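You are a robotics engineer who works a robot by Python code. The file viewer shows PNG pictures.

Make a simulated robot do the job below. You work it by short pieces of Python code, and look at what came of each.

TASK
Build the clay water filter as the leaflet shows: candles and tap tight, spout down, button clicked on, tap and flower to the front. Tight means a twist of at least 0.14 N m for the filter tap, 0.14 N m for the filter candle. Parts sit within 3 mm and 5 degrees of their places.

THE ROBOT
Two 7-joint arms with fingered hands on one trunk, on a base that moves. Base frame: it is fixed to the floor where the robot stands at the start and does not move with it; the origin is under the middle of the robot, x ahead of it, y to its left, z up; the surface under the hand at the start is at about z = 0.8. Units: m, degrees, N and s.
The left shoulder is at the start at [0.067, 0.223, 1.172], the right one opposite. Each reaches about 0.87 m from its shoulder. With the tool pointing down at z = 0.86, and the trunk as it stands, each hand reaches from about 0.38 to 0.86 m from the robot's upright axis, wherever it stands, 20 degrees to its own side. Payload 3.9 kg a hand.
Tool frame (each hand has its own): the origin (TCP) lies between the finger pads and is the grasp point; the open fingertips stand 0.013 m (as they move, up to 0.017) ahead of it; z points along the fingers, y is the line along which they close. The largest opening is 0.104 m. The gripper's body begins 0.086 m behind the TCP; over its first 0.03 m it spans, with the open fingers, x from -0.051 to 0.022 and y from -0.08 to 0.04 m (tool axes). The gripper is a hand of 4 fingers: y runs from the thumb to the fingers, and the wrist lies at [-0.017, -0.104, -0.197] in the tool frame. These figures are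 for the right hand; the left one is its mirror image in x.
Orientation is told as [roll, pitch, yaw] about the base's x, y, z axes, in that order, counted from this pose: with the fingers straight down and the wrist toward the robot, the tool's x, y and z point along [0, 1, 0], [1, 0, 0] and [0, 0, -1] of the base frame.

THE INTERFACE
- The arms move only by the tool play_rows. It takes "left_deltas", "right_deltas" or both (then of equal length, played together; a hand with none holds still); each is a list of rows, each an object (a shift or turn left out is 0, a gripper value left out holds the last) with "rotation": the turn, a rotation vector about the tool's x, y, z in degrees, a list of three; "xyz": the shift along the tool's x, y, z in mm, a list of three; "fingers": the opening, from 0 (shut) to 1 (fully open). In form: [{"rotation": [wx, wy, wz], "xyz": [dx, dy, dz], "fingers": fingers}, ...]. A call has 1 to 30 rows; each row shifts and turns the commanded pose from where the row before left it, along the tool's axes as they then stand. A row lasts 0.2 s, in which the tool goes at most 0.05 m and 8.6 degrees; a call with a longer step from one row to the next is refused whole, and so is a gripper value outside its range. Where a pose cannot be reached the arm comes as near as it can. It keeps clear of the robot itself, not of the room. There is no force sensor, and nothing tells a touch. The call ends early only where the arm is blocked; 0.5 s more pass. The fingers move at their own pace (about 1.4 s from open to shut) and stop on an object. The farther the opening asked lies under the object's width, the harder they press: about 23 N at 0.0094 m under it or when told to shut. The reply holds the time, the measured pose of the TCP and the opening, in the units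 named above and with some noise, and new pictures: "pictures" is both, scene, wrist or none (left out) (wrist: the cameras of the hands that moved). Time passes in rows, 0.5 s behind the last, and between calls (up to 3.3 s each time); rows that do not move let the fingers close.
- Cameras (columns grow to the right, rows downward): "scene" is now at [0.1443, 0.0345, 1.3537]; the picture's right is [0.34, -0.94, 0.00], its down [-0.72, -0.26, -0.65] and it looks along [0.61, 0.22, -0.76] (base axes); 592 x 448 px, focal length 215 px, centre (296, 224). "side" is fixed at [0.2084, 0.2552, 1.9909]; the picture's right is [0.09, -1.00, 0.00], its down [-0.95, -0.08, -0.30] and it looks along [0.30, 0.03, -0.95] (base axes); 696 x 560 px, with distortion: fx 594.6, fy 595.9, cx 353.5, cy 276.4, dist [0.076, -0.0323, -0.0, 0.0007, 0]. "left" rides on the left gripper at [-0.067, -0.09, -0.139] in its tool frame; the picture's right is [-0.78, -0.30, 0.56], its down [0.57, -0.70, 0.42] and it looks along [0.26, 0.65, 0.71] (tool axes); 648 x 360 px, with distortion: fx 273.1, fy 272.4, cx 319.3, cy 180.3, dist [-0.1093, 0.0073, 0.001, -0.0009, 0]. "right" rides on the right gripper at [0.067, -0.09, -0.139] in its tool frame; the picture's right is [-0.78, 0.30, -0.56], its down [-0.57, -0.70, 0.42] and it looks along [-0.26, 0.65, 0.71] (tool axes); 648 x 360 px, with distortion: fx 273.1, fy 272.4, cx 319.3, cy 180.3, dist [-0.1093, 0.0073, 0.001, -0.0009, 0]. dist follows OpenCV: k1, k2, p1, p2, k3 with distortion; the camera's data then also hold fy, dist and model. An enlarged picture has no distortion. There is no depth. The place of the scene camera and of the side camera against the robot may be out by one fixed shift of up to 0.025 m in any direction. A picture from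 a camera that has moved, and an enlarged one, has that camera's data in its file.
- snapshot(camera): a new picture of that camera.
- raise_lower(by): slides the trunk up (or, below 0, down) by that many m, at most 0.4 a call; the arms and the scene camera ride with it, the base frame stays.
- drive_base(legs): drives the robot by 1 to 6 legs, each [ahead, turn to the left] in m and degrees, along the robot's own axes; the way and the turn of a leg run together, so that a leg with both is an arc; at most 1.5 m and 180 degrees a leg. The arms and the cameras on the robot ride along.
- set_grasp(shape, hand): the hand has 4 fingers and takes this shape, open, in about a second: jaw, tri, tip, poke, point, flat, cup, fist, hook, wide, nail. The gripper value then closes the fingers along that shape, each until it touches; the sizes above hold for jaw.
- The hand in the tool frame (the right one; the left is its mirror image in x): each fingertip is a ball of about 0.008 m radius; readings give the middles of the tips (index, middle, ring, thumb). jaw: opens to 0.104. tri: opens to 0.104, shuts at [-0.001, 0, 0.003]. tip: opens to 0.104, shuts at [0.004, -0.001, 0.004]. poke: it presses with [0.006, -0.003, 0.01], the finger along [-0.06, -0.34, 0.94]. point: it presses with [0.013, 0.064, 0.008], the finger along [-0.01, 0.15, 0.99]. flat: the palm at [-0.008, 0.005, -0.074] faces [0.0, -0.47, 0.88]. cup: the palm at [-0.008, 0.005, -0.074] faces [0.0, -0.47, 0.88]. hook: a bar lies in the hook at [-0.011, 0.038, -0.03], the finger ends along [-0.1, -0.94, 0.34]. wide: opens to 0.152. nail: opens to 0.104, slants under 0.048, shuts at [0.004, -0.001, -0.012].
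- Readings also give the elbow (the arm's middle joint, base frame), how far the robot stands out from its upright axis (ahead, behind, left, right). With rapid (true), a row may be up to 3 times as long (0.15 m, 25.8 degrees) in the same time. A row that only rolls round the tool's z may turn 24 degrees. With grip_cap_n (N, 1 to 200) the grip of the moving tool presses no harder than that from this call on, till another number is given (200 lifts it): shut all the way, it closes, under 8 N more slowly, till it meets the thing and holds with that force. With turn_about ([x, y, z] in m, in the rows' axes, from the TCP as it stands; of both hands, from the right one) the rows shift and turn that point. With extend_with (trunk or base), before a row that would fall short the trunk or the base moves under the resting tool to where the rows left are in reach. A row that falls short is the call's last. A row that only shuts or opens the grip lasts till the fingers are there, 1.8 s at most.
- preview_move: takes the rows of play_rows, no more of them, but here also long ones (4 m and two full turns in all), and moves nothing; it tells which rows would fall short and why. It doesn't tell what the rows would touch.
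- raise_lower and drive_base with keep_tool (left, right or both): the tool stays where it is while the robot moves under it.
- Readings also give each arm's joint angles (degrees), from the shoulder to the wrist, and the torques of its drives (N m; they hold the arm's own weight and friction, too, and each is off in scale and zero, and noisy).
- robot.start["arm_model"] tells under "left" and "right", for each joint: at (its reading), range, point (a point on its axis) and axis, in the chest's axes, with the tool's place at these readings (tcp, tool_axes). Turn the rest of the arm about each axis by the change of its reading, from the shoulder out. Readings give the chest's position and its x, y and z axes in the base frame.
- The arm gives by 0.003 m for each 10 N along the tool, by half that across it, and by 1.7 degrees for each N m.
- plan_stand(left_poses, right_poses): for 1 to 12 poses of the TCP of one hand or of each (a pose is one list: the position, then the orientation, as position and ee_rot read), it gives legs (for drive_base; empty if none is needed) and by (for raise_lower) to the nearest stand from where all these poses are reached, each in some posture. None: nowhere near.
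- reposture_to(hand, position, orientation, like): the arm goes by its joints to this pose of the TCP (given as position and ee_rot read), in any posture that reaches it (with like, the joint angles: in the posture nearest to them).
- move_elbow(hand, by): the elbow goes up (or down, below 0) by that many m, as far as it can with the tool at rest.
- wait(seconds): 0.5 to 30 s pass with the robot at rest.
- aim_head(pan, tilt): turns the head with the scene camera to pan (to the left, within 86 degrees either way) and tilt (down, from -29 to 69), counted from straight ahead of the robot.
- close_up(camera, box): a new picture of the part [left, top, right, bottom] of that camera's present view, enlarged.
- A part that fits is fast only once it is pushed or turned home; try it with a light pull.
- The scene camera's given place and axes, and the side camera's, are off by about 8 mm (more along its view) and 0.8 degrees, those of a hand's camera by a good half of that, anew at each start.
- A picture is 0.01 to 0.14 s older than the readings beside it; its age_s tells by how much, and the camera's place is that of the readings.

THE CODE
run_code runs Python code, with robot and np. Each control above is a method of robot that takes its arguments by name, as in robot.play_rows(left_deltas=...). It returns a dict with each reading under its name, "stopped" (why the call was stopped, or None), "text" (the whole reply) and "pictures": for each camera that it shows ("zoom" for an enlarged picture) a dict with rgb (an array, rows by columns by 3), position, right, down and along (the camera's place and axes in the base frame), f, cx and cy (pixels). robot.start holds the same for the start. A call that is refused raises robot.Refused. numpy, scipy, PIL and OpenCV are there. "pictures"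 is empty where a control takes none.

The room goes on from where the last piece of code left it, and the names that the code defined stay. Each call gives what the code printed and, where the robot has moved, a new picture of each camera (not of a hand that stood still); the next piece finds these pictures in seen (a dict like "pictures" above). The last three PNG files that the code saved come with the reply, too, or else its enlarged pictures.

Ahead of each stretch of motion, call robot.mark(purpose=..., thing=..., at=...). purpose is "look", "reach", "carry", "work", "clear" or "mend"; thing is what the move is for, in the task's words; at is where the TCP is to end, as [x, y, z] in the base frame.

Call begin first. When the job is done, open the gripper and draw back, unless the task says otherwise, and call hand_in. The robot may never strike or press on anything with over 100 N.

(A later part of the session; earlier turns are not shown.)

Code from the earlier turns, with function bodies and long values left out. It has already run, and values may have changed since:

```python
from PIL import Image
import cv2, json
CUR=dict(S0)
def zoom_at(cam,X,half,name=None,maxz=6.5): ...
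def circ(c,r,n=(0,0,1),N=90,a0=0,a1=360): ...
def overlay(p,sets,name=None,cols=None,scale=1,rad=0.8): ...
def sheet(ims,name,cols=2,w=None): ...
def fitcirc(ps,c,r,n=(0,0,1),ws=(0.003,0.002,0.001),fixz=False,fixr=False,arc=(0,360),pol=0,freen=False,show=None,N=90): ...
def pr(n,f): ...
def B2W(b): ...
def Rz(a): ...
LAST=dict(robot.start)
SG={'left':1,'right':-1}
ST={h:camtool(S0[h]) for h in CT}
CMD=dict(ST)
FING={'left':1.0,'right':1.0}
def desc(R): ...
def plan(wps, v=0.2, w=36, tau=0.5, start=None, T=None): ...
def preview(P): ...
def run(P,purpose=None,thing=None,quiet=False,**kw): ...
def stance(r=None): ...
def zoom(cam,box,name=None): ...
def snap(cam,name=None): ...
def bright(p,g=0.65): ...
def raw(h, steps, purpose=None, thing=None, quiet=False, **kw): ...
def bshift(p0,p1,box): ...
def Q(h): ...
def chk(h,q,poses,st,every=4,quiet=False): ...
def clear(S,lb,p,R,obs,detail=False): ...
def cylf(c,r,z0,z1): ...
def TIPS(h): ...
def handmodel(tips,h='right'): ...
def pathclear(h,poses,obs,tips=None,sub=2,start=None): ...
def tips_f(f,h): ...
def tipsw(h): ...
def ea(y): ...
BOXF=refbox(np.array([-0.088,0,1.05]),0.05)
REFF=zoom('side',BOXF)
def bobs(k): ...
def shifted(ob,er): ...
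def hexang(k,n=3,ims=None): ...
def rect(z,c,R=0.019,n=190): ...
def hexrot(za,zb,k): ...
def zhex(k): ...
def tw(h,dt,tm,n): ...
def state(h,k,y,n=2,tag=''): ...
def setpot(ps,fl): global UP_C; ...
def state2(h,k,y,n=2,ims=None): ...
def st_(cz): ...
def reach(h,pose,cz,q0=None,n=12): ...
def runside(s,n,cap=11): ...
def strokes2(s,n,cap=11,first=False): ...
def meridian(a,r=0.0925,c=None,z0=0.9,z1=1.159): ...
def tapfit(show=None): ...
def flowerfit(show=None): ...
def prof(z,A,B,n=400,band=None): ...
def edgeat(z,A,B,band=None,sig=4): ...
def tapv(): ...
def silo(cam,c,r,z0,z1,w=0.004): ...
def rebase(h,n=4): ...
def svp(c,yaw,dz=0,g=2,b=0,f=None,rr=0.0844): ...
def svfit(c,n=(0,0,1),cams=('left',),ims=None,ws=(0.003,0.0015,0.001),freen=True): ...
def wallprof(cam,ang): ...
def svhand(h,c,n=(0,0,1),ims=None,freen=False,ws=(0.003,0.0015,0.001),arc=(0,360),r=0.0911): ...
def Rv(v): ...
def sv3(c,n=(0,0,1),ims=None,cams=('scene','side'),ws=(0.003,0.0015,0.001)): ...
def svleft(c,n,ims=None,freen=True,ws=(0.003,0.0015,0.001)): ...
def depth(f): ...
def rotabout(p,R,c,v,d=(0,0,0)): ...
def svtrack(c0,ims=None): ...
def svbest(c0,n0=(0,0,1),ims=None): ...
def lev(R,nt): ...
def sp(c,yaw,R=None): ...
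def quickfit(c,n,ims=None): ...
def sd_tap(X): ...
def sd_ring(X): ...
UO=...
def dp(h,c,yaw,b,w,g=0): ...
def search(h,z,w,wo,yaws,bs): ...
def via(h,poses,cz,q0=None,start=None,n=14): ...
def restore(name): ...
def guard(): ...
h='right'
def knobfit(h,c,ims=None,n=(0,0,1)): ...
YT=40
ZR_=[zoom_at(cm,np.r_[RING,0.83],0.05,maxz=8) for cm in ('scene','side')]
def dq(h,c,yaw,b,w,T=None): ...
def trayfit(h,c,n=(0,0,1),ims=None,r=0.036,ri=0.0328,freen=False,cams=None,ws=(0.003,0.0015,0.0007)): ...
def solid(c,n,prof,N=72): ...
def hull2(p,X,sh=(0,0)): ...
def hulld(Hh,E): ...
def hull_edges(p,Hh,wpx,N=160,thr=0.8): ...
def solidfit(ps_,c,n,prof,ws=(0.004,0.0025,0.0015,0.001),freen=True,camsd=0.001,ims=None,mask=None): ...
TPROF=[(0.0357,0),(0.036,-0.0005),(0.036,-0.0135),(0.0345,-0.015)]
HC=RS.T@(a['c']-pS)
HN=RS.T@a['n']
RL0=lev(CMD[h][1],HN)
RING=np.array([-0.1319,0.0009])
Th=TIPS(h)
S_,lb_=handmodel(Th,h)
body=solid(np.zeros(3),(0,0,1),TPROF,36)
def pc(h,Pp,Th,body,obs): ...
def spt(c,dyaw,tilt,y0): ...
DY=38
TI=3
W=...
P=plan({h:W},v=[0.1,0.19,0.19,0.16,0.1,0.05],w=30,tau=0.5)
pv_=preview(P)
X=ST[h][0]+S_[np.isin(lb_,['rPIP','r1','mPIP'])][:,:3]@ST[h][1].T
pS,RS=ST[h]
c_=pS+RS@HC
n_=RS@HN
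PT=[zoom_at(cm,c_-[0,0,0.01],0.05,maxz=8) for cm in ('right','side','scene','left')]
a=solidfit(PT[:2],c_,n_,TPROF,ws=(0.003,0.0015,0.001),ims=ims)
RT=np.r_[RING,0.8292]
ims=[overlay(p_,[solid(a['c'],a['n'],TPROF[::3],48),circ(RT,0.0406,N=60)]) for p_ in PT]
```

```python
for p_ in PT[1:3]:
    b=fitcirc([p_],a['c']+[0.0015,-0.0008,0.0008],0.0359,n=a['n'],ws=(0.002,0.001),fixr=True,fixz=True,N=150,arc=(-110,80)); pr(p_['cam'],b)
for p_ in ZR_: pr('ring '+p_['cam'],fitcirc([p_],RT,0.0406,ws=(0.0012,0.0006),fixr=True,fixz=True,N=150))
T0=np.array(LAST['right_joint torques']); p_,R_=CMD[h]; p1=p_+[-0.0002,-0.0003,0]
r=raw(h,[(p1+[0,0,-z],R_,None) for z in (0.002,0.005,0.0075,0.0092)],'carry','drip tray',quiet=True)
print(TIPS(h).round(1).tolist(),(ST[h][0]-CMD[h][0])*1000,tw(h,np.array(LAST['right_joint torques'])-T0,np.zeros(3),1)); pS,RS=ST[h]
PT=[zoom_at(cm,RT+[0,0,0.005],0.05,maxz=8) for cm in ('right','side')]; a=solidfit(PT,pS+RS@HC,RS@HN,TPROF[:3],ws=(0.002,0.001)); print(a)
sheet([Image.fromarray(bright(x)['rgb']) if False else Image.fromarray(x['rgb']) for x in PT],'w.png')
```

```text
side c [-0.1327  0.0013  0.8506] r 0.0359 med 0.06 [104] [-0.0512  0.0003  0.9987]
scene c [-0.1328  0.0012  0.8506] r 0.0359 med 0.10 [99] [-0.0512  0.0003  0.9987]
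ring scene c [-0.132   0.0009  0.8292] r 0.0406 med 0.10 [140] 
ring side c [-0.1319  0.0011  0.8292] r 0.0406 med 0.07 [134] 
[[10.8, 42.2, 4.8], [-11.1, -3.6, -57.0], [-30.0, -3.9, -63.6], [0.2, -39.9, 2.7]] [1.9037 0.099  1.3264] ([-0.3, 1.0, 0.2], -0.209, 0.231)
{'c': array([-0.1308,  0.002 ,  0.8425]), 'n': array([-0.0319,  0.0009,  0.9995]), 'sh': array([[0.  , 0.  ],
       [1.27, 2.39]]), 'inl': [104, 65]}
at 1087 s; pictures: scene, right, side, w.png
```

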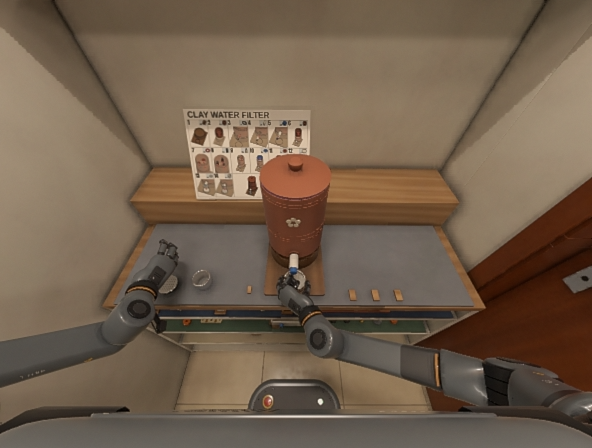

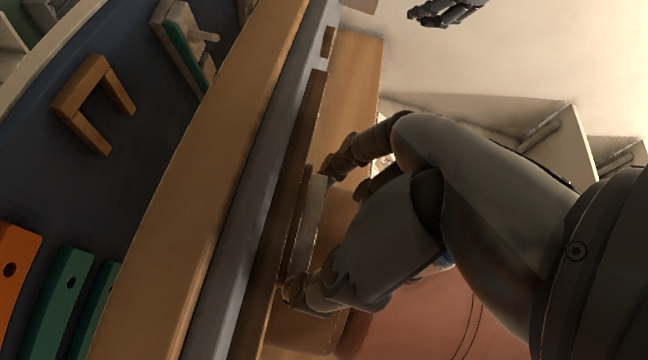

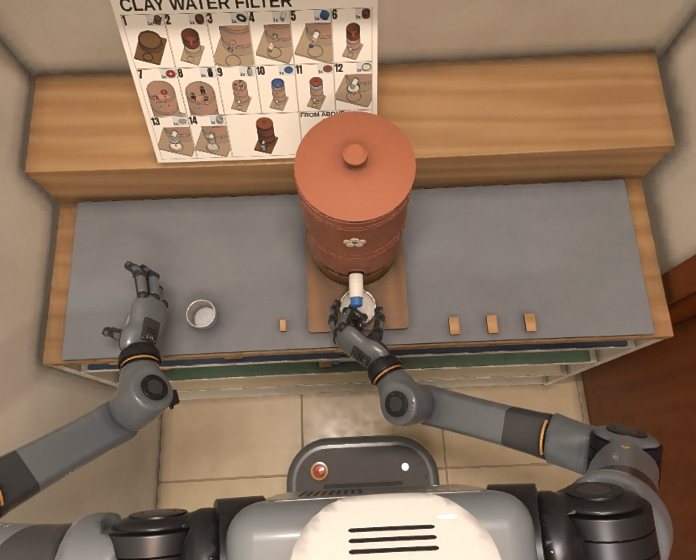

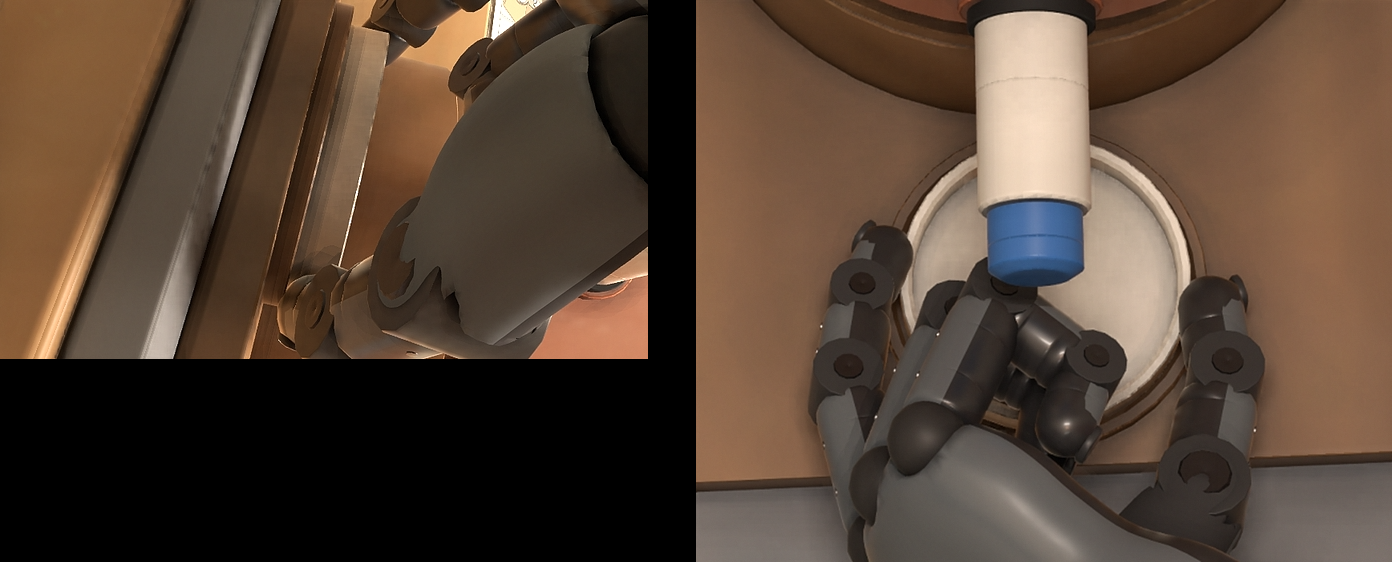

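```python
p_,R_=CMD[h]; ERR=np.array([0.0013,0.0007,0.0]); FO=0.46; Tn=tips_f(FO,h)
pI=np.array([-0.120,0.0033+0.013+0.008+0.005,0.927])-R_@(Tn[0]/1000)-ERR; print(pI-p_)
sv=FING[h]; FING[h]=0.84
W=[(p_+[-0.028,-0.003,0.002],R_,0.84),(p_+[-0.056,-0.004,0.02],R_,0.84),(pI+[-0.062,0,-0.015],R_,FO),(pI+[-0.04,0,0],R_,FO),(pI,R_,FO)]
PA=plan({h:W},v=[0.08,0.12,0.14,0.1,0.07],tau=0.4); FING[h]=sv
Lr=[(q[0],q[1],0.84 if q[0][2]<p_[2]+0.022 else FO) for q in PA[h]]; P={h:[(p_,R_,0.84)]+Lr}
UO2={**UO,'tray':cylf(RING,0.036,0.82,0.8405)}; pv_=preview(P); print(len(P[h]),pv_); chk(h,Q(h),P[h],stance(),every=6)
for k,f_ in shifted(UO2,ERR).items(): print(k,pathclear(h,P[h],{k:f_}),pathclear(h,[(q[0],q[1],0.84) for q in P[h]],{k:f_}))
guard(); sheet([Image.fromarray(CUR['scene']['rgb'])],'w.png')
```

```text
[ 0.0084 -0.0001  0.0889]
14 every row is in reach
   r 0 [ 13.  35. -76.  88. -81. -42.  53.] e 0.0000 elbow [-0.44 -0.36  1.07]
   r 6 [  6.  40. -76. 104. -78. -46.  41.] e 0.0000 elbow [-0.48 -0.39  1.08]
   r 12 [ 11.  39. -71. 107. -66. -41.  32.] e 0.0000 elbow [-0.45 -0.39  1.08]
   r 13 [ 11.  39. -71. 106. -65. -41.  32.] e 0.0000 elbow [-0.45 -0.39  1.08]
right worst err 0.0000 margin 34.51
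tap (5.8, 'tap', 'itip', 10) (6.2, 'tap', 'mDIP', 12)
ring (4.6, 'ring', 'itip', 1) (4.6, 'ring', 'itip', 1)
pot (27.1, 'pot', 'itip', 13) (29.4, 'pot', 'itip', 13)
stand (40.0, 'stand', 'itip', 0) (40.0, 'stand', 'itip', 0)
plate (2.0, 'plate', 'ttip', 0) (2.0, 'plate', 'ttip', 0)
mat (15.3, 'mat', 'ttip', 0) (15.3, 'mat', 'ttip', 0)
tray (3.7, 'tray', 'itip', 2) (3.7, 'tray', 'itip', 2)
at 1089 s; pictures: scene, side, w.png
```

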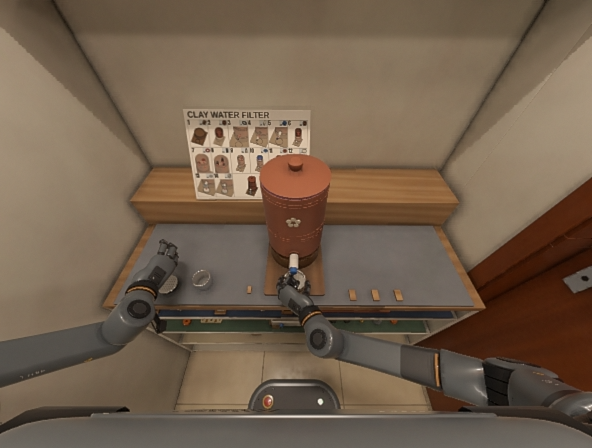

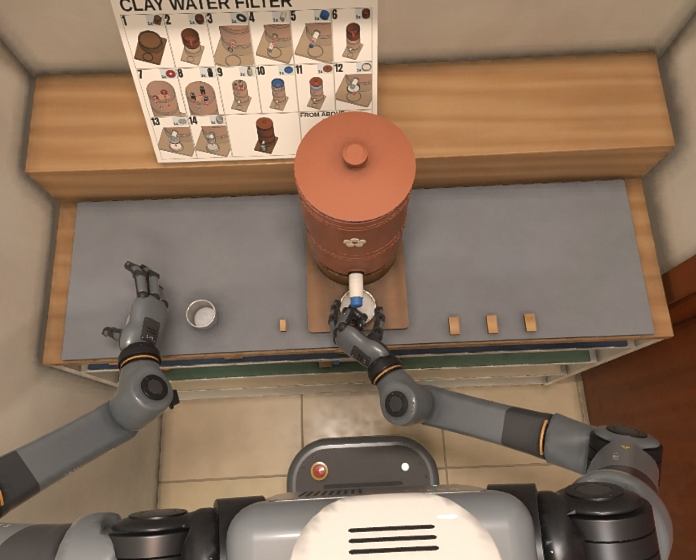

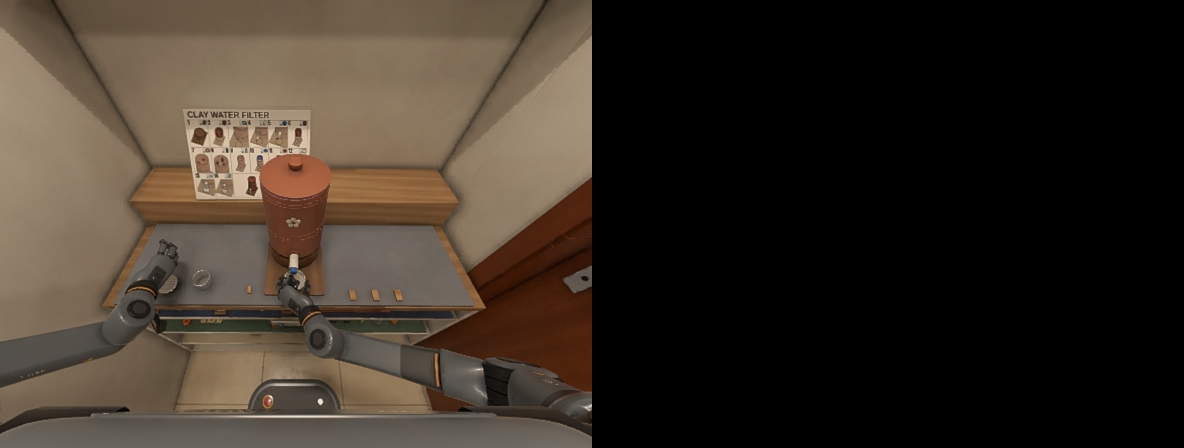

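```python
import inspect
guard()
print(h, type(P))
print(P if not isinstance(P,dict) else {k:(v if k!='rows' else len(v)) for k,v in P.items()})
```

```text
right <class 'dict'>
{'right': [(array([-0.1371, -0.0024,  0.8435]), array([[-0.3673,  0.2387,  0.899 ],
       [ 0.225 ,  0.9606, -0.1632],
       [-0.9025,  0.1423, -0.4065]]), 0.84), (array([-0.1409, -0.0028,  0.8437]), array([[-0.3673,  0.2387,  0.899 ],
       [ 0.225 ,  0.9606, -0.1632],
       [-0.9025,  0.1423, -0.4065]]), 0.84), (array([-0.1515, -0.004 ,  0.8445]), array([[-0.3673,  0.2387,  0.899 ],
       [ 0.225 ,  0.9606, -0.1632],
       [-0.9025,  0.1423, -0.4065]]), 0.84), (array([-0.1671, -0.0052,  0.8487]), array([[-0.3673,  0.2387,  0.899 ],
       [ 0.225 ,  0.9606, -0.1632],
       [-0.9025,  0.1423, -0.4065]]), 0.84), (array([-0.183 , -0.006 ,  0.8585]), array([[-0.3673,  0.2387,  0.899 ],
       [ 0.225 ,  0.9606, -0.1632],
       [-0.9025,  0.1423, -0.4065]]), 0.84), (array([-0.1914, -0.0056,  0.8737]), array([[-0.3673,  0.2387,  0.899 ],
       [ 0.225 ,  0.9606, -0.1632],
       [-0.9025,  0.1423, -0.4065]]), 0.46), (array([-0.1919, -0.0044,  0.8917]), array([[-0.3673,  0.2387,  0.899 ],
       [ 0.225 ,  0.9606, -0.1632],
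       [-0.9025,  0.1423, -0.4065]]), 0.46), (array([-0.1896, -0.0032,  0.9093]), array([[-0.3673,  0.2387,  0.899 ],
       [ 0.225 ,  0.9606, -0.1632],
       [-0.9025,  0.1423, -0.4065]]), 0.46), (array([-0.181 , -0.0026,  0.9232]), array([[-0.3673,  0.2387,  0.899 ],
       [ 0.225 ,  0.9606, -0.1632],
       [-0.9025,  0.1423, -0.4065]]), 0.46), (array([-0.1674, -0.0025,  0.9304]), array([[-0.3673,  0.2387,  0.899 ],
       [ 0.225 ,  0.9606, -0.1632],
       [-0.9025,  0.1423, -0.4065]]), 0.46), (array([-0.1542, -0.0025,  0.9324]), array([[-0.3673,  0.2387,  0.899 ],
       [ 0.225 ,  0.9606, -0.1632],
       [-0.9025,  0.1423, -0.4065]]), 0.46), (array([-0.1415, -0.0025,  0.9324]), array([[-0.3673,  0.2387,  0.899 ],
       [ 0.225 ,  0.9606, -0.1632],
       [-0.9025,  0.1423, -0.4065]]), 0.46), (array([-0.1321, -0.0025,  0.9324]), array([[-0.3673,  0.2387,  0.899 ],
       [ 0.225 ,  0.9606, -0.1632],
       [-0.9025,  0.1423, -0.4065]]), 0.46), (array([-0.1287, -0.0025,  0.9324]), array([[-0.3673,  0.2387,  0.899 ],
       [ 0.225 ,  0.9606, -0.1632],
       [-0.9025,  0.1423, -0.4065]]), 0.46)]}
at 1089 s; pictures: none, as the robot has not moved
```

```python
PA={'right':P['right'][:6]}; PB={'right':P['right'][6:]}
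r=run(PA,'clear','drip tray',grip_cap_n=14)
CUR['side']=snap('side'); CUR['scene']=snap('scene')
```

```text
t 1092.9 stopped None chest z 1.3167
   right joints allow a turn about the tool's z of [130.0, -190.0]
  right [-0.1902 -0.0045  0.8733] z [ 0.899 -0.168 -0.405] y [0.244 0.959 0.142] open 0.0593 | err mm [ 1.2  1.1 -0.4] deg [-0.03 -0.09 -0.3 ]
     q [7.7, 39.6, -78.2, 99.9, -80.1, -46.6, 46.1] elbow [-0.471 -0.381  1.077] tau [5.25, 0.45, 3.62, 8.69, -0.7, -0.71, 0.09]
at 1096 s; pictures: scene, right, side
```

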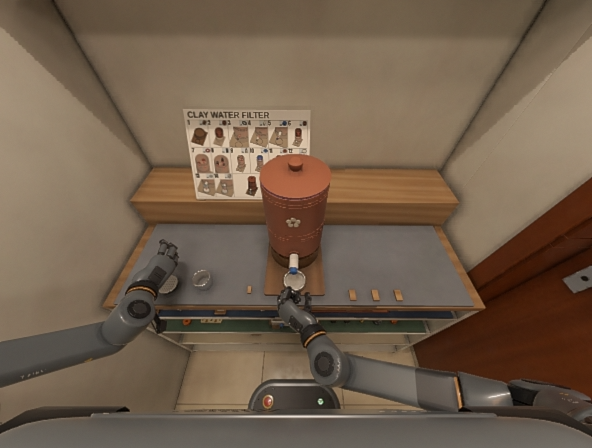

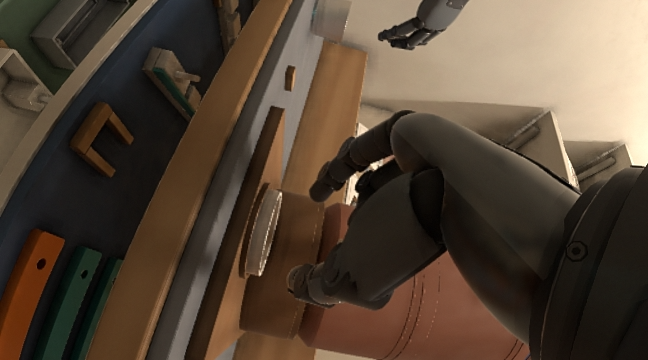

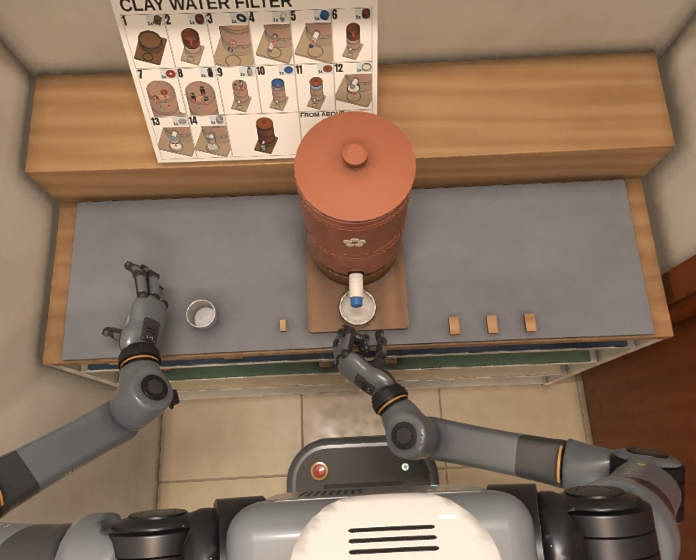

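```python
CUR['right']=snap('right')
c=np.array([RING[0],RING[1],0.84])
ims=[]
pa=zoom_at('right',c,0.05); pb=zoom_at('side',c,0.05); pc_=zoom_at('scene',c,0.05)
a=fitcirc([pb,pc_],c,0.036,fixr=True,ws=(0.003,0.0015,0.0007),N=150); print('tray',a['c'],a['med'])
a2=fitcirc([pb,pc_],c,0.036,fixr=True,fixz=True,ws=(0.003,0.0015,0.0007),N=150); print('tray fixz',a2['c'],a2['med'])
print(TPROF)
s=solidfit([pa],c,(0,0,1),TPROF,ims=ims); print(s)
pl=zoom('side',[145,108,255,165])
sheet([pa,ims[0],pb,pc_,pl],'w.png',cols=2)
print(tapv())
```

```text
tray [-0.1323  0.0009  0.8392] 0.08507126082559419
tray fixz [-0.1325  0.0009  0.84  ] 0.12837131317857575
[(0.0357, 0), (0.036, -0.0005), (0.036, -0.0135), (0.0345, -0.015)]
{'c': array([-0.1338,  0.0018,  0.8392]), 'n': array([-0.0131, -0.0019,  0.9999]), 'sh': array([[0., 0.]]), 'inl': [128]}
[(-0.102, np.float64(2.82), np.float64(12.95)), (-0.115, np.float64(3.2), np.float64(12.99)), (-0.128, np.float64(3.77), np.float64(12.64))]
at 1102 s; pictures: w.png
```

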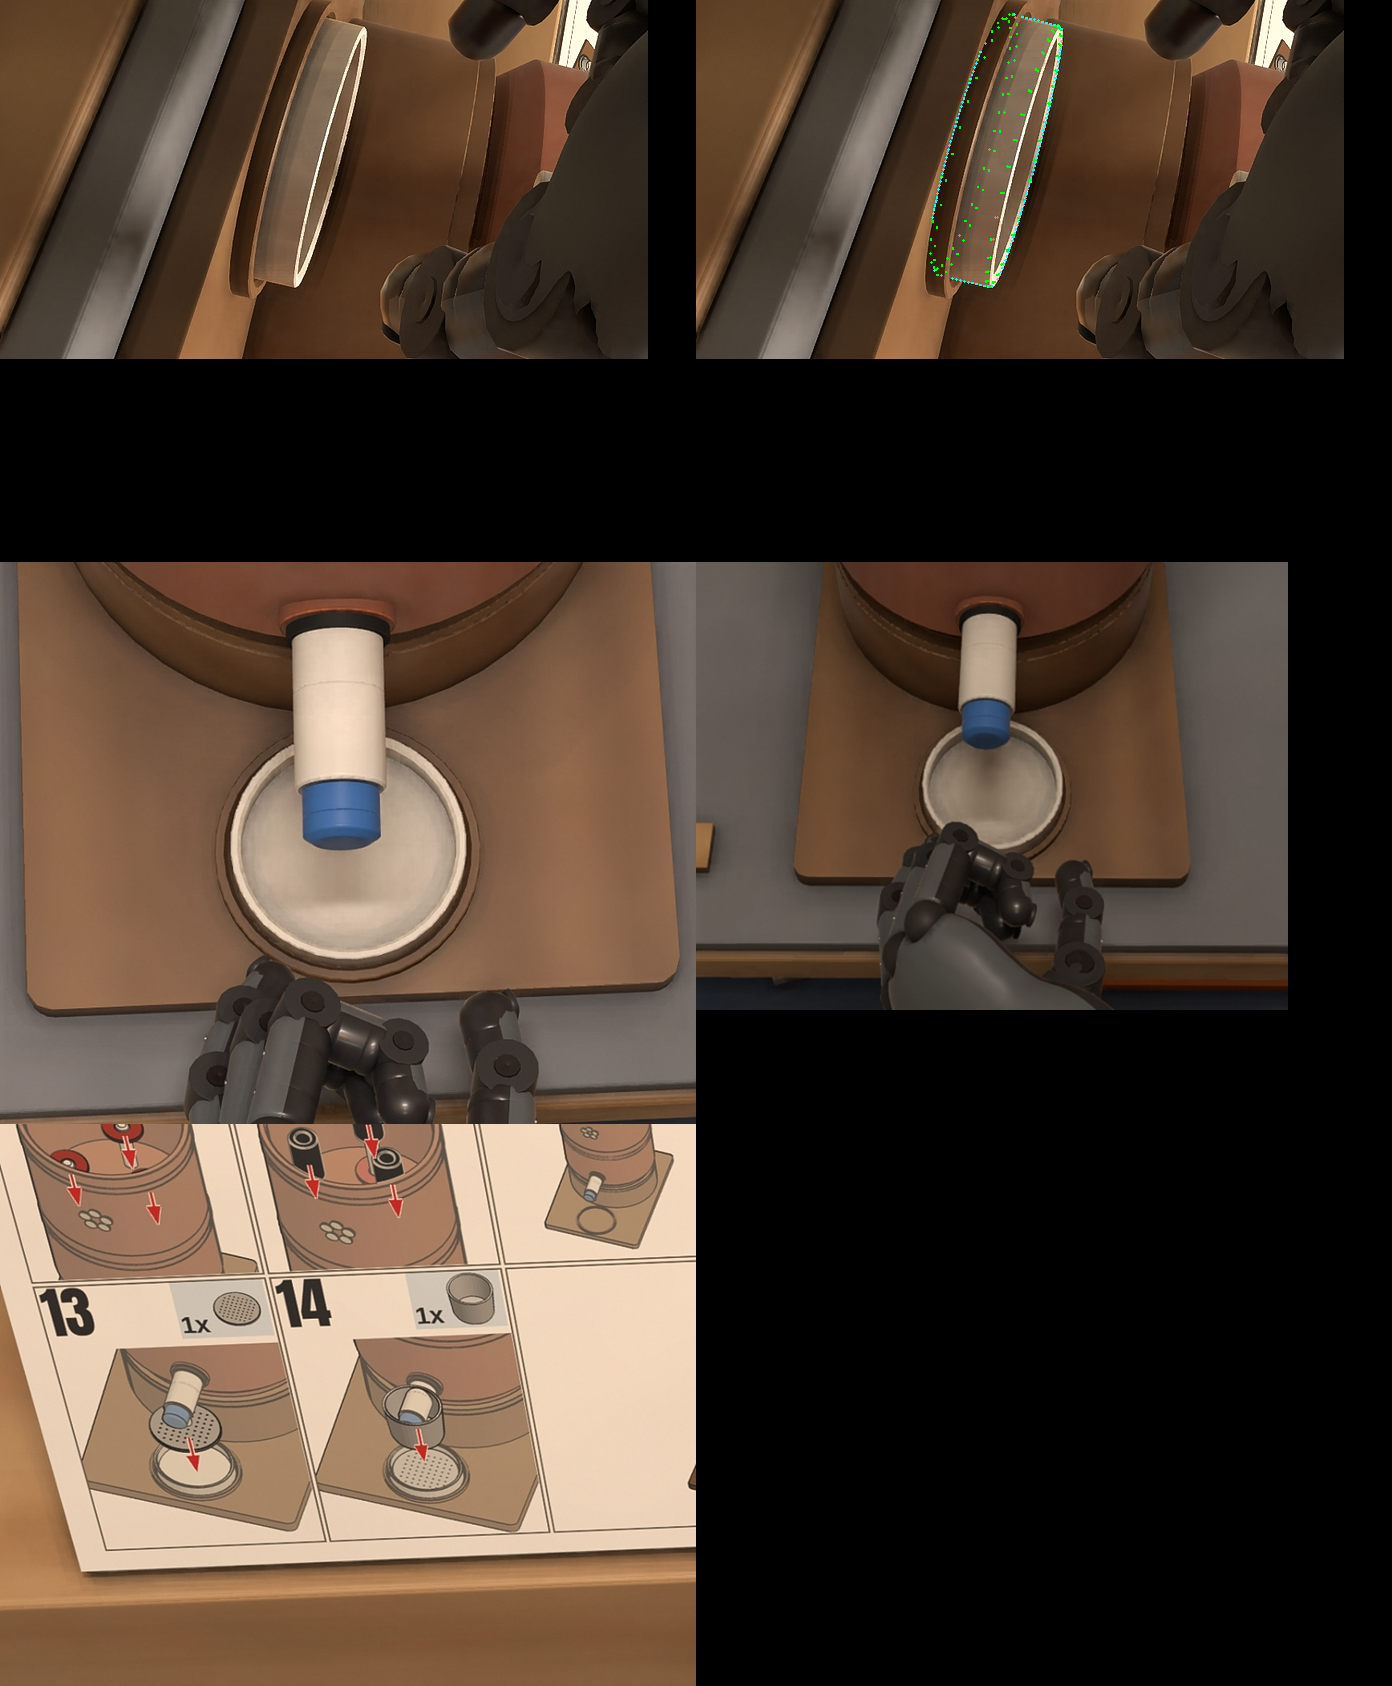

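```python
TRAY=np.array([-0.1323,0.0009,0.8392])
r=run(PB,'mend','filter tap')
CUR['side']=snap('side'); CUR['scene']=snap('scene'); CUR['right']=snap('right')
print(tipsw('right'))
c=np.array([-0.125,0.003,0.927])
sheet([zoom_at('side',c,0.05),zoom_at('scene',c,0.05),zoom_at('right',c,0.05)],'w.png',cols=2)
```

```text
t 1105.0 stopped None chest z 1.3167
   right joints allow a turn about the tool's z of [130.0, -200.0]
  right [-0.1285 -0.0021  0.9322] z [ 0.899 -0.168 -0.405] y [0.245 0.959 0.144] open 0.0472 | err mm [ 0.2  0.4 -0.2] deg [ 0.1  -0.13 -0.37]
     q [12.3, 40.4, -72.4, 106.4, -65.6, -42.5, 34.1] elbow [-0.441 -0.383  1.089] tau [7.47, 0.8, 4.56, 7.33, -0.79, -0.41, 0.15]
[[-0.121   0.0289  0.9256]
 [-0.166  -0.0001  0.9601]
 [-0.1676 -0.0071  0.9796]
 [-0.1341 -0.0336  0.9262]]
at 1110 s; pictures: scene, right, side, w.png
```

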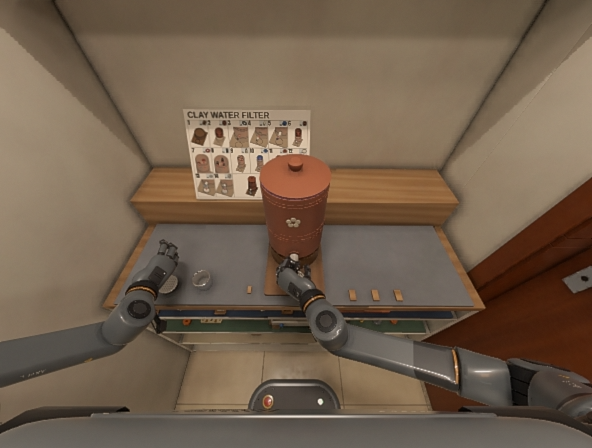

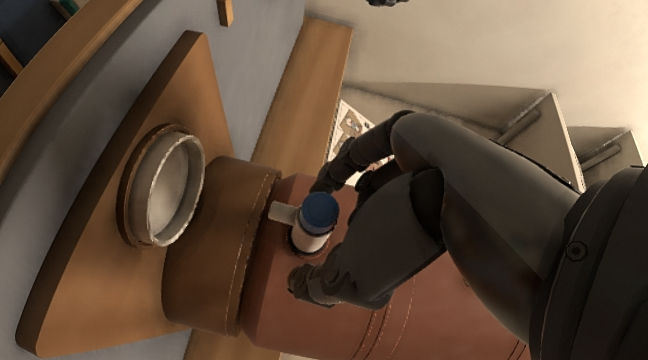

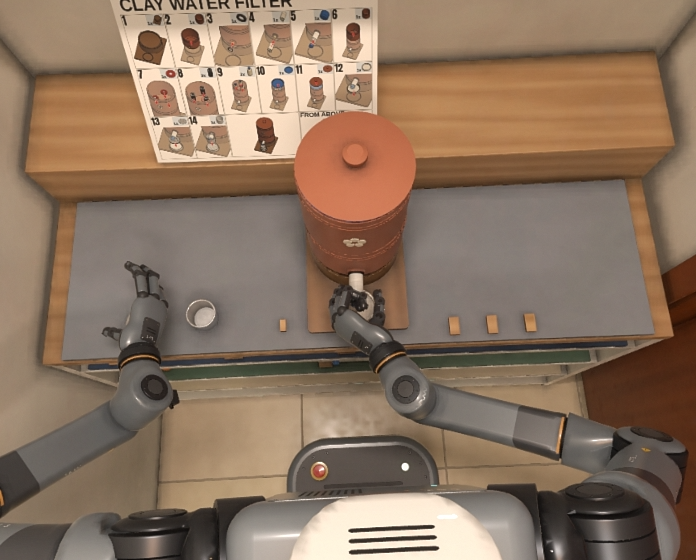

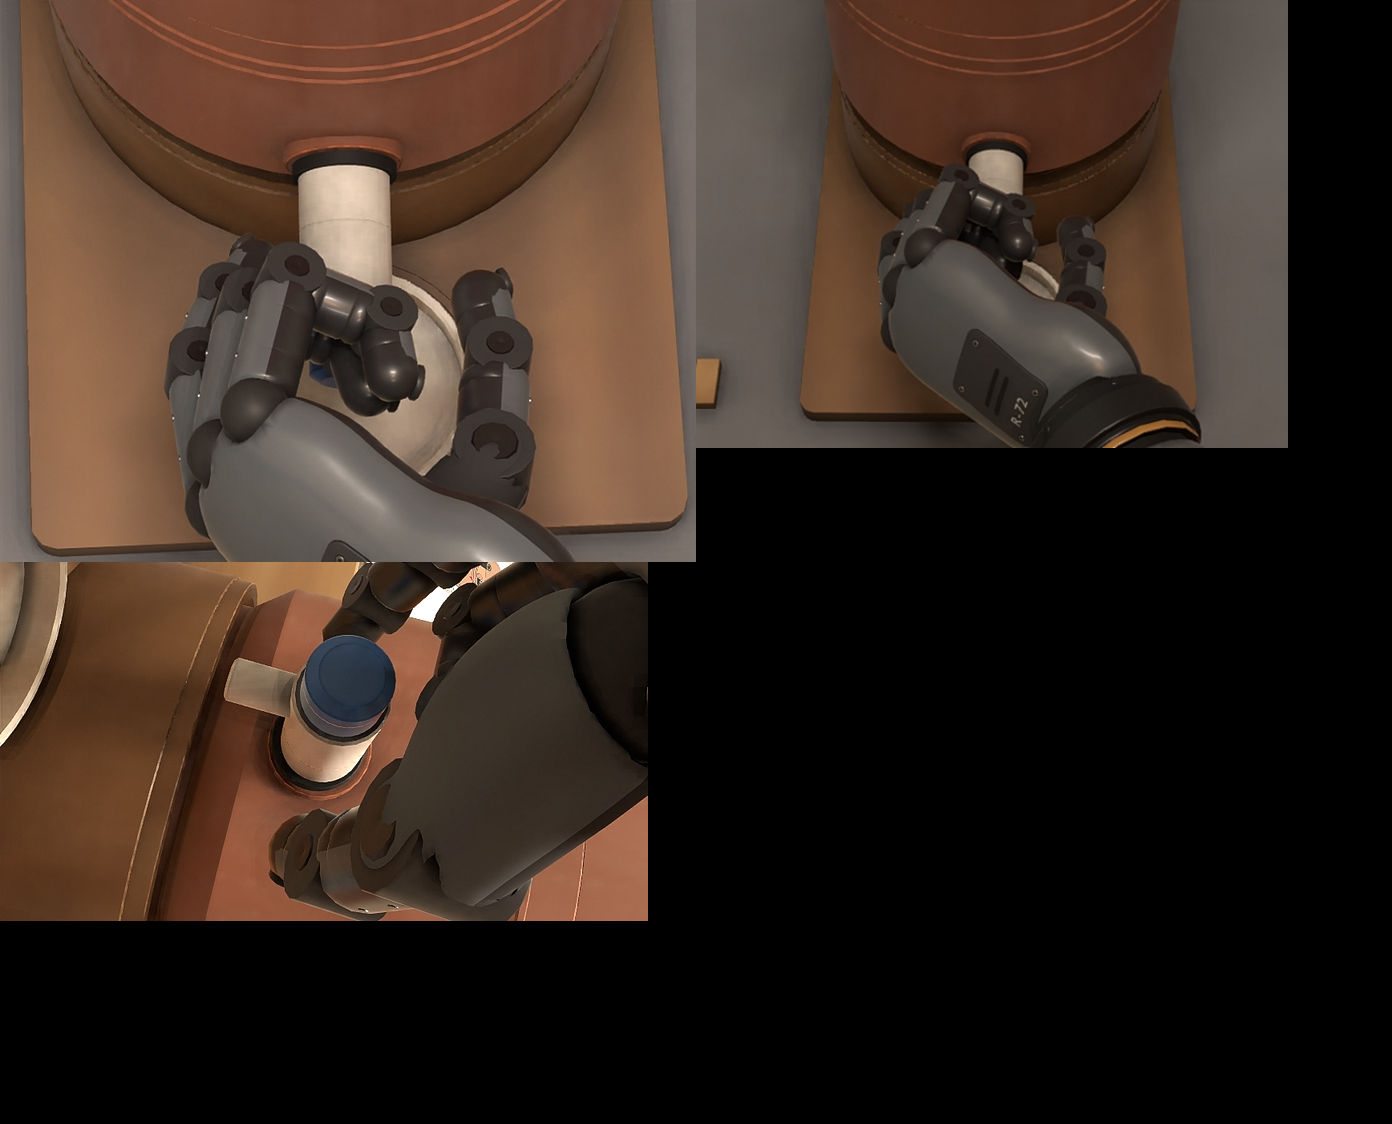

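```python
z0=zoom('side',BOXF); Image.fromarray(z0['rgb']).save('w0.png')
print(bshift(REFF,z0,(270,210,425,280)), bshift(REFF,z0,(285,400,405,450)))
p0=CMD['right'][0].copy()
def mon():
    z=zoom('side',BOXF); return bshift(z0,z,(270,210,425,280)),bshift(z0,z,(285,400,405,455)),z
robot.mark(purpose='mend',thing='filter tap',at=[float(x) for x in B2W(p0+[0,-0.009,0.001])])
r=raw('right',[(p0+[0,-0.002,0.0007],None,None),(p0+[0,-0.004,0.001],None,None),(p0+[0,-0.0055,0.001],None,None),(p0+[0,-0.007,0.001],None,None)])
a,b,z=mon(); print(a,b)
sheet([z0,z],'w.png')
```

```text
(np.float64(-13.3), np.float64(-0.2), 0.92) (np.float64(-3.3), np.float64(2.3), 0.99)
t 1113.8 stopped None chest z 1.3167
   right joints allow a turn about the tool's z of [140.0, -210.0]
  right [-0.1261 -0.0079  0.9336] z [ 0.899 -0.169 -0.405] y [0.245 0.959 0.143] open 0.0477 | err mm [2.6 1.6 0.2] deg [ 0.03 -0.12 -0.38]
     q [12.0, 41.6, -72.1, 107.1, -65.9, -42.1, 34.7] elbow [-0.445 -0.391  1.094] tau [7.95, 1.54, 4.25, 8.02, -0.86, -0.54, 0.07]
   tips [[9.8, 31.0, 4.8], [-11.1, -3.2, -45.3], [-29.7, -7.5, -53.5], [0.3, -32.4, 2.7]]
(np.float64(0.1), np.float64(0.0), 1.0) (np.float64(0.1), np.float64(0.0), 1.0)
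at 1116 s; pictures: scene, right, side, w0.png, w.png
```

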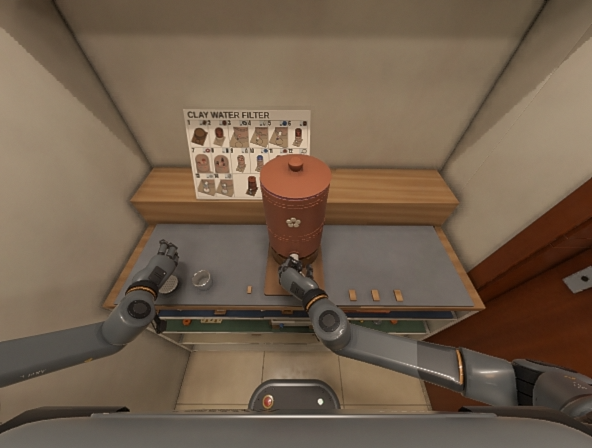

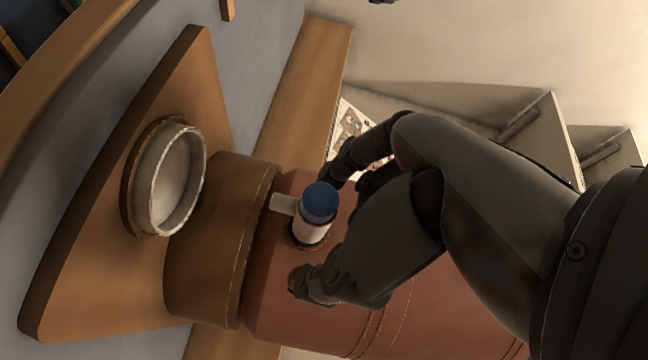

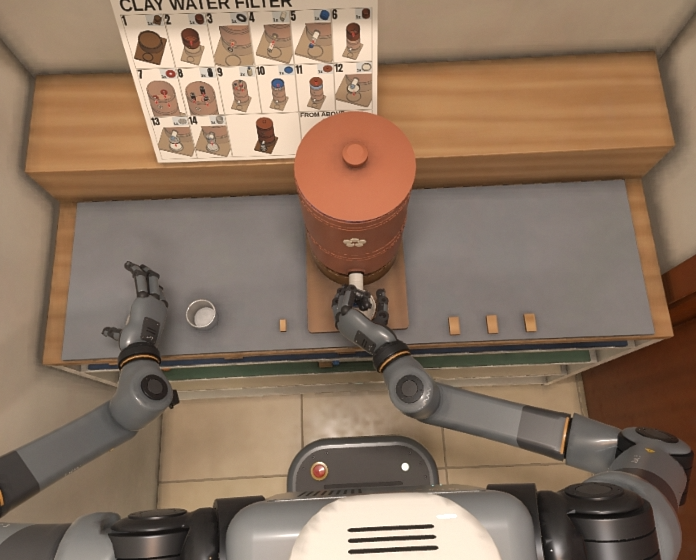

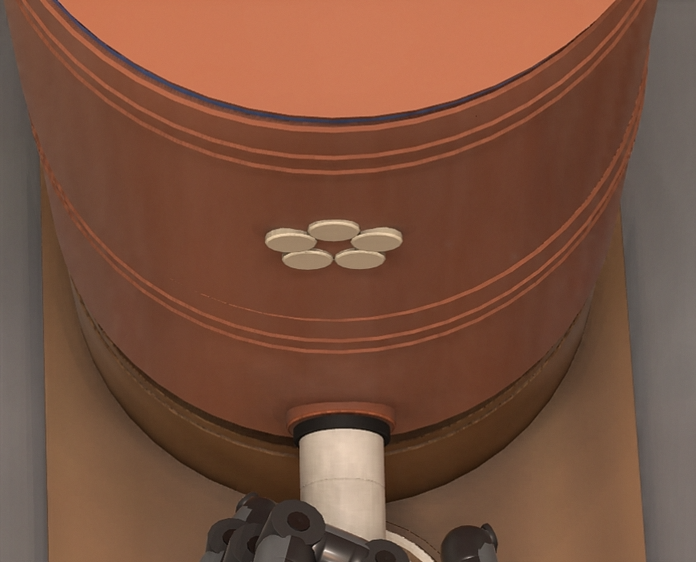

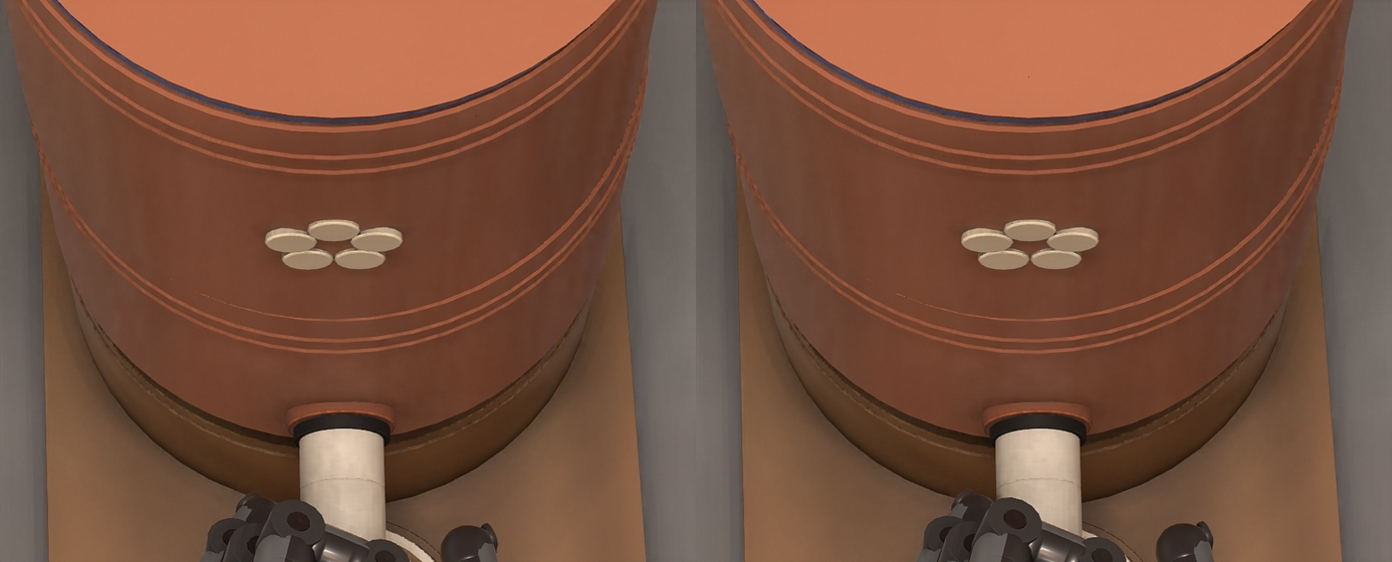

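```python
for k in range(1,6):
    r=raw('right',[(p0+[-0.0004*k,-0.007-0.0015*k,0.001],None,None)],quiet=True)
    a,b,z=mon(); e=(ST['right'][0]-CMD['right'][0])*1000
    print(k,a,b,'plate',bshift(z0,z,(42,420,110,520)),'err',e.round(1),'tip',np.round(TIPS('right')[0],1),np.round(tipsw('right')[0],4))
    if b[0]>3.5 or abs(b[1])>2: break
sheet([z0,z],'w.png')
```

```text
1 (np.float64(0.8), np.float64(0.0), 1.0) (np.float64(0.7), np.float64(0.0), 1.0) plate (np.float64(0.1), np.float64(-1.2), 0.98) err [1.9 2.2 0.2] tip [ 9.  31.4  4.6] [-0.1187  0.0226  0.9282]
2 (np.float64(1.6), np.float64(0.1), 0.99) (np.float64(1.3), np.float64(0.1), 1.0) plate (np.float64(0.1), np.float64(-4.1), 0.97) err [0.6 2.4 0.9] tip [10.  31.7  5.6] [-0.1199  0.0216  0.9275]
3 (np.float64(2.8), np.float64(0.2), 0.99) (np.float64(2.4), np.float64(0.2), 1.0) plate (np.float64(0.8), np.float64(9.6), 0.96) err [1.2 3.9 1. ] tip [ 9.5 31.4  4.8] [-0.1203  0.0213  0.9284]
4 (np.float64(4.2), np.float64(0.3), 0.98) (np.float64(3.8), np.float64(0.3), 1.0) plate (np.float64(0.8), np.float64(1.1), 0.97) err [2.2 3.8 0.8] tip [ 9.5 31.4  4.8] [-0.1196  0.0197  0.9282]
at 1130 s; pictures: scene, side, w.png
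```

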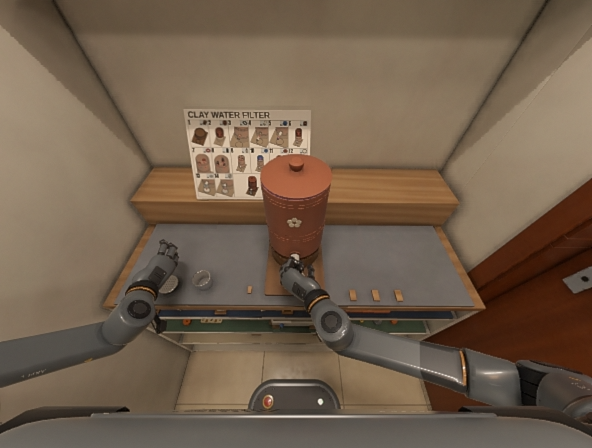

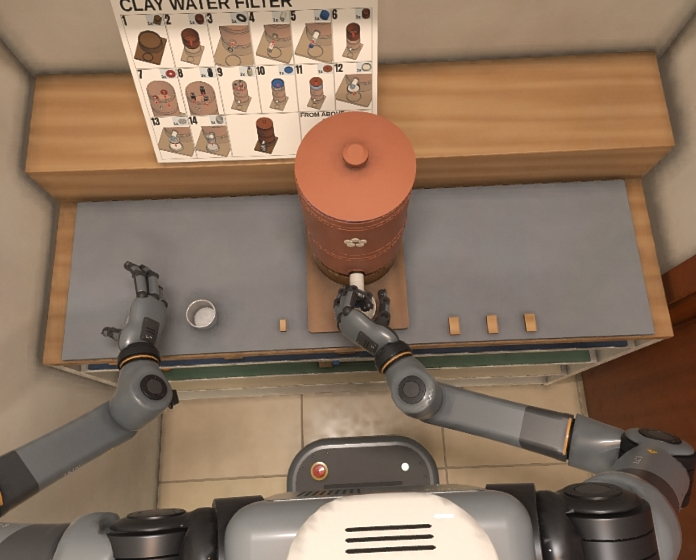

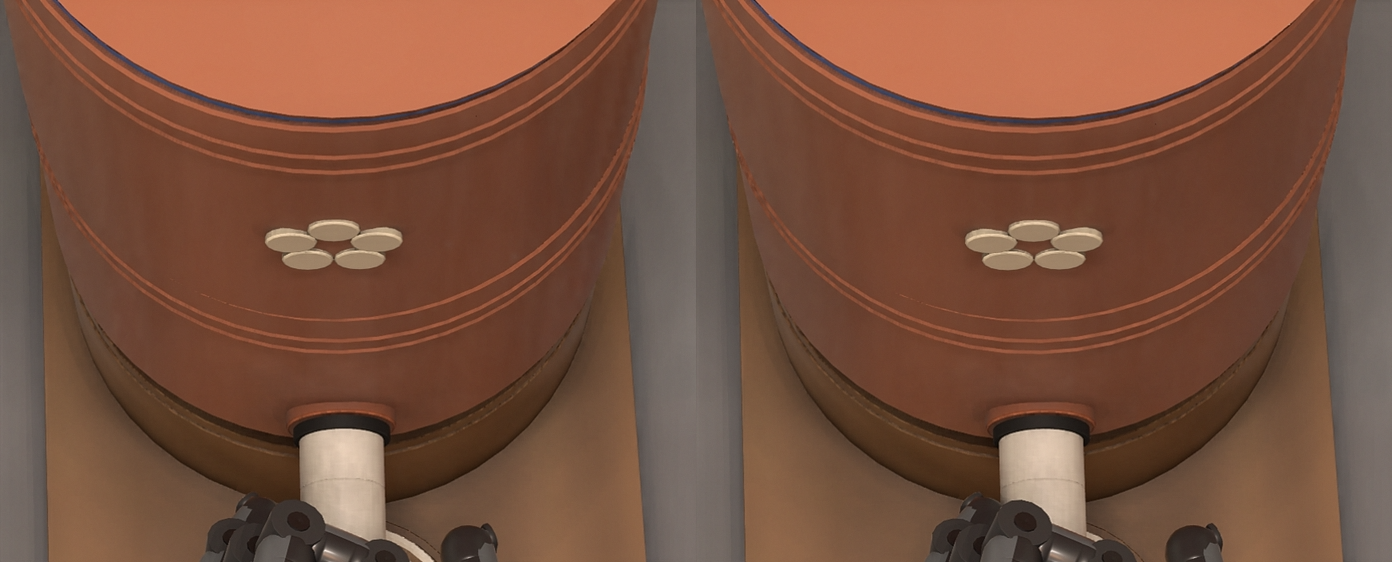

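```python
c=np.array([RING[0],RING[1],0.84])
CUR['side']=snap('side')
pb2=zoom_at('side',c,0.05)
for nm,box in [('plate FL',(15,420,70,470)),('plate FR',(630,380,690,450)),('ring R',(440,230,490,330)),('stand L',(70,0,130,70)),('washer',(275,30,400,80))]:
    print(nm,bshift(pb,pb2,box))
g0=cv2.cvtColor(z0['rgb'],cv2.COLOR_RGB2GRAY).astype(float); g1=cv2.cvtColor(z['rgb'],cv2.COLOR_RGB2GRAY).astype(float)
D=np.clip(128+(g1*g0.mean()/g1.mean()-g0)*6,0,255).astype(np.uint8)
g0=cv2.cvtColor(pb['rgb'],cv2.COLOR_RGB2GRAY).astype(float); g1=cv2.cvtColor(pb2['rgb'],cv2.COLOR_RGB2GRAY).astype(float)
D2=np.clip(128+(g1-g0)*6,0,255).astype(np.uint8)
sheet([Image.fromarray(D).convert('RGB'),Image.fromarray(D2).convert('RGB')],'w.png')
```

```text
plate FL (np.float64(1.1), np.float64(0.3), 0.98)
plate FR (np.float64(1.4), np.float64(0.1), 0.99)
ring R (np.float64(1.8), np.float64(0.9), 0.84)
stand L (np.int64(1), np.int64(0), 0.9859489798545837)
washer (np.float64(6.4), np.float64(0.4), 0.99)
at 1133 s; pictures: w.png
```

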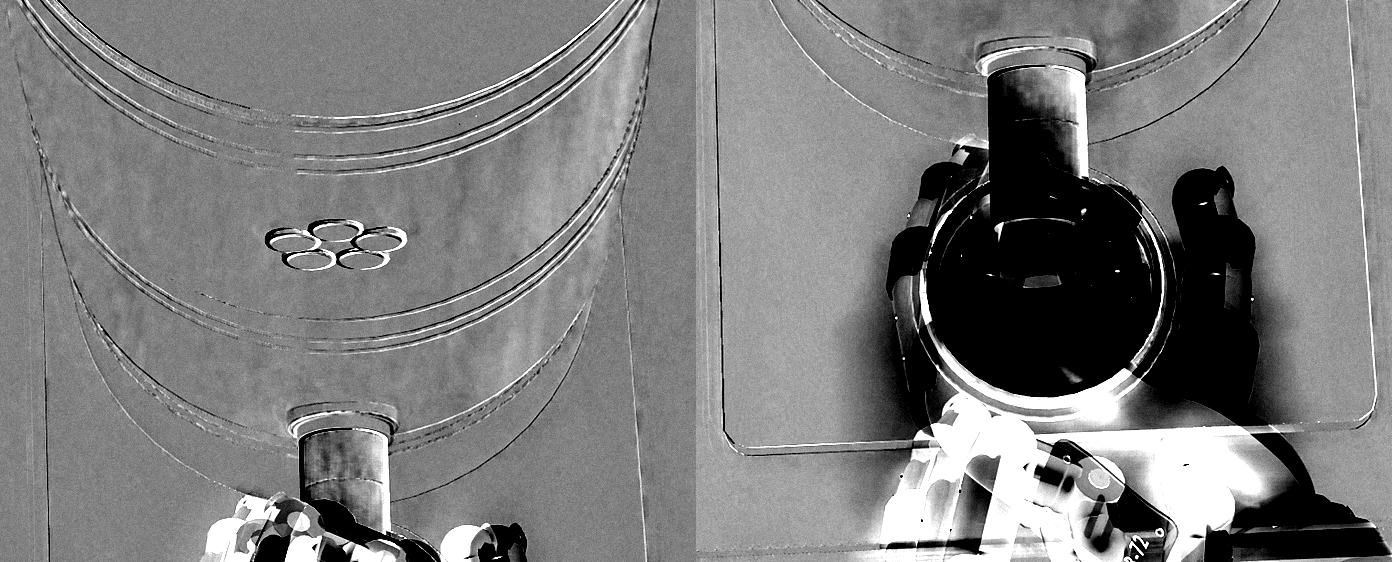

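```python
print(UO.keys() if isinstance(UO,dict) else UO)
print(mon()[:2])
```

```text
dict_keys(['tap', 'ring', 'pot', 'stand', 'plate', 'mat'])
((np.float64(7.0), np.float64(0.7), 0.97), (np.float64(6.6), np.float64(0.5), 0.99))
at 1135 s; pictures: 2652_zoom.png
```

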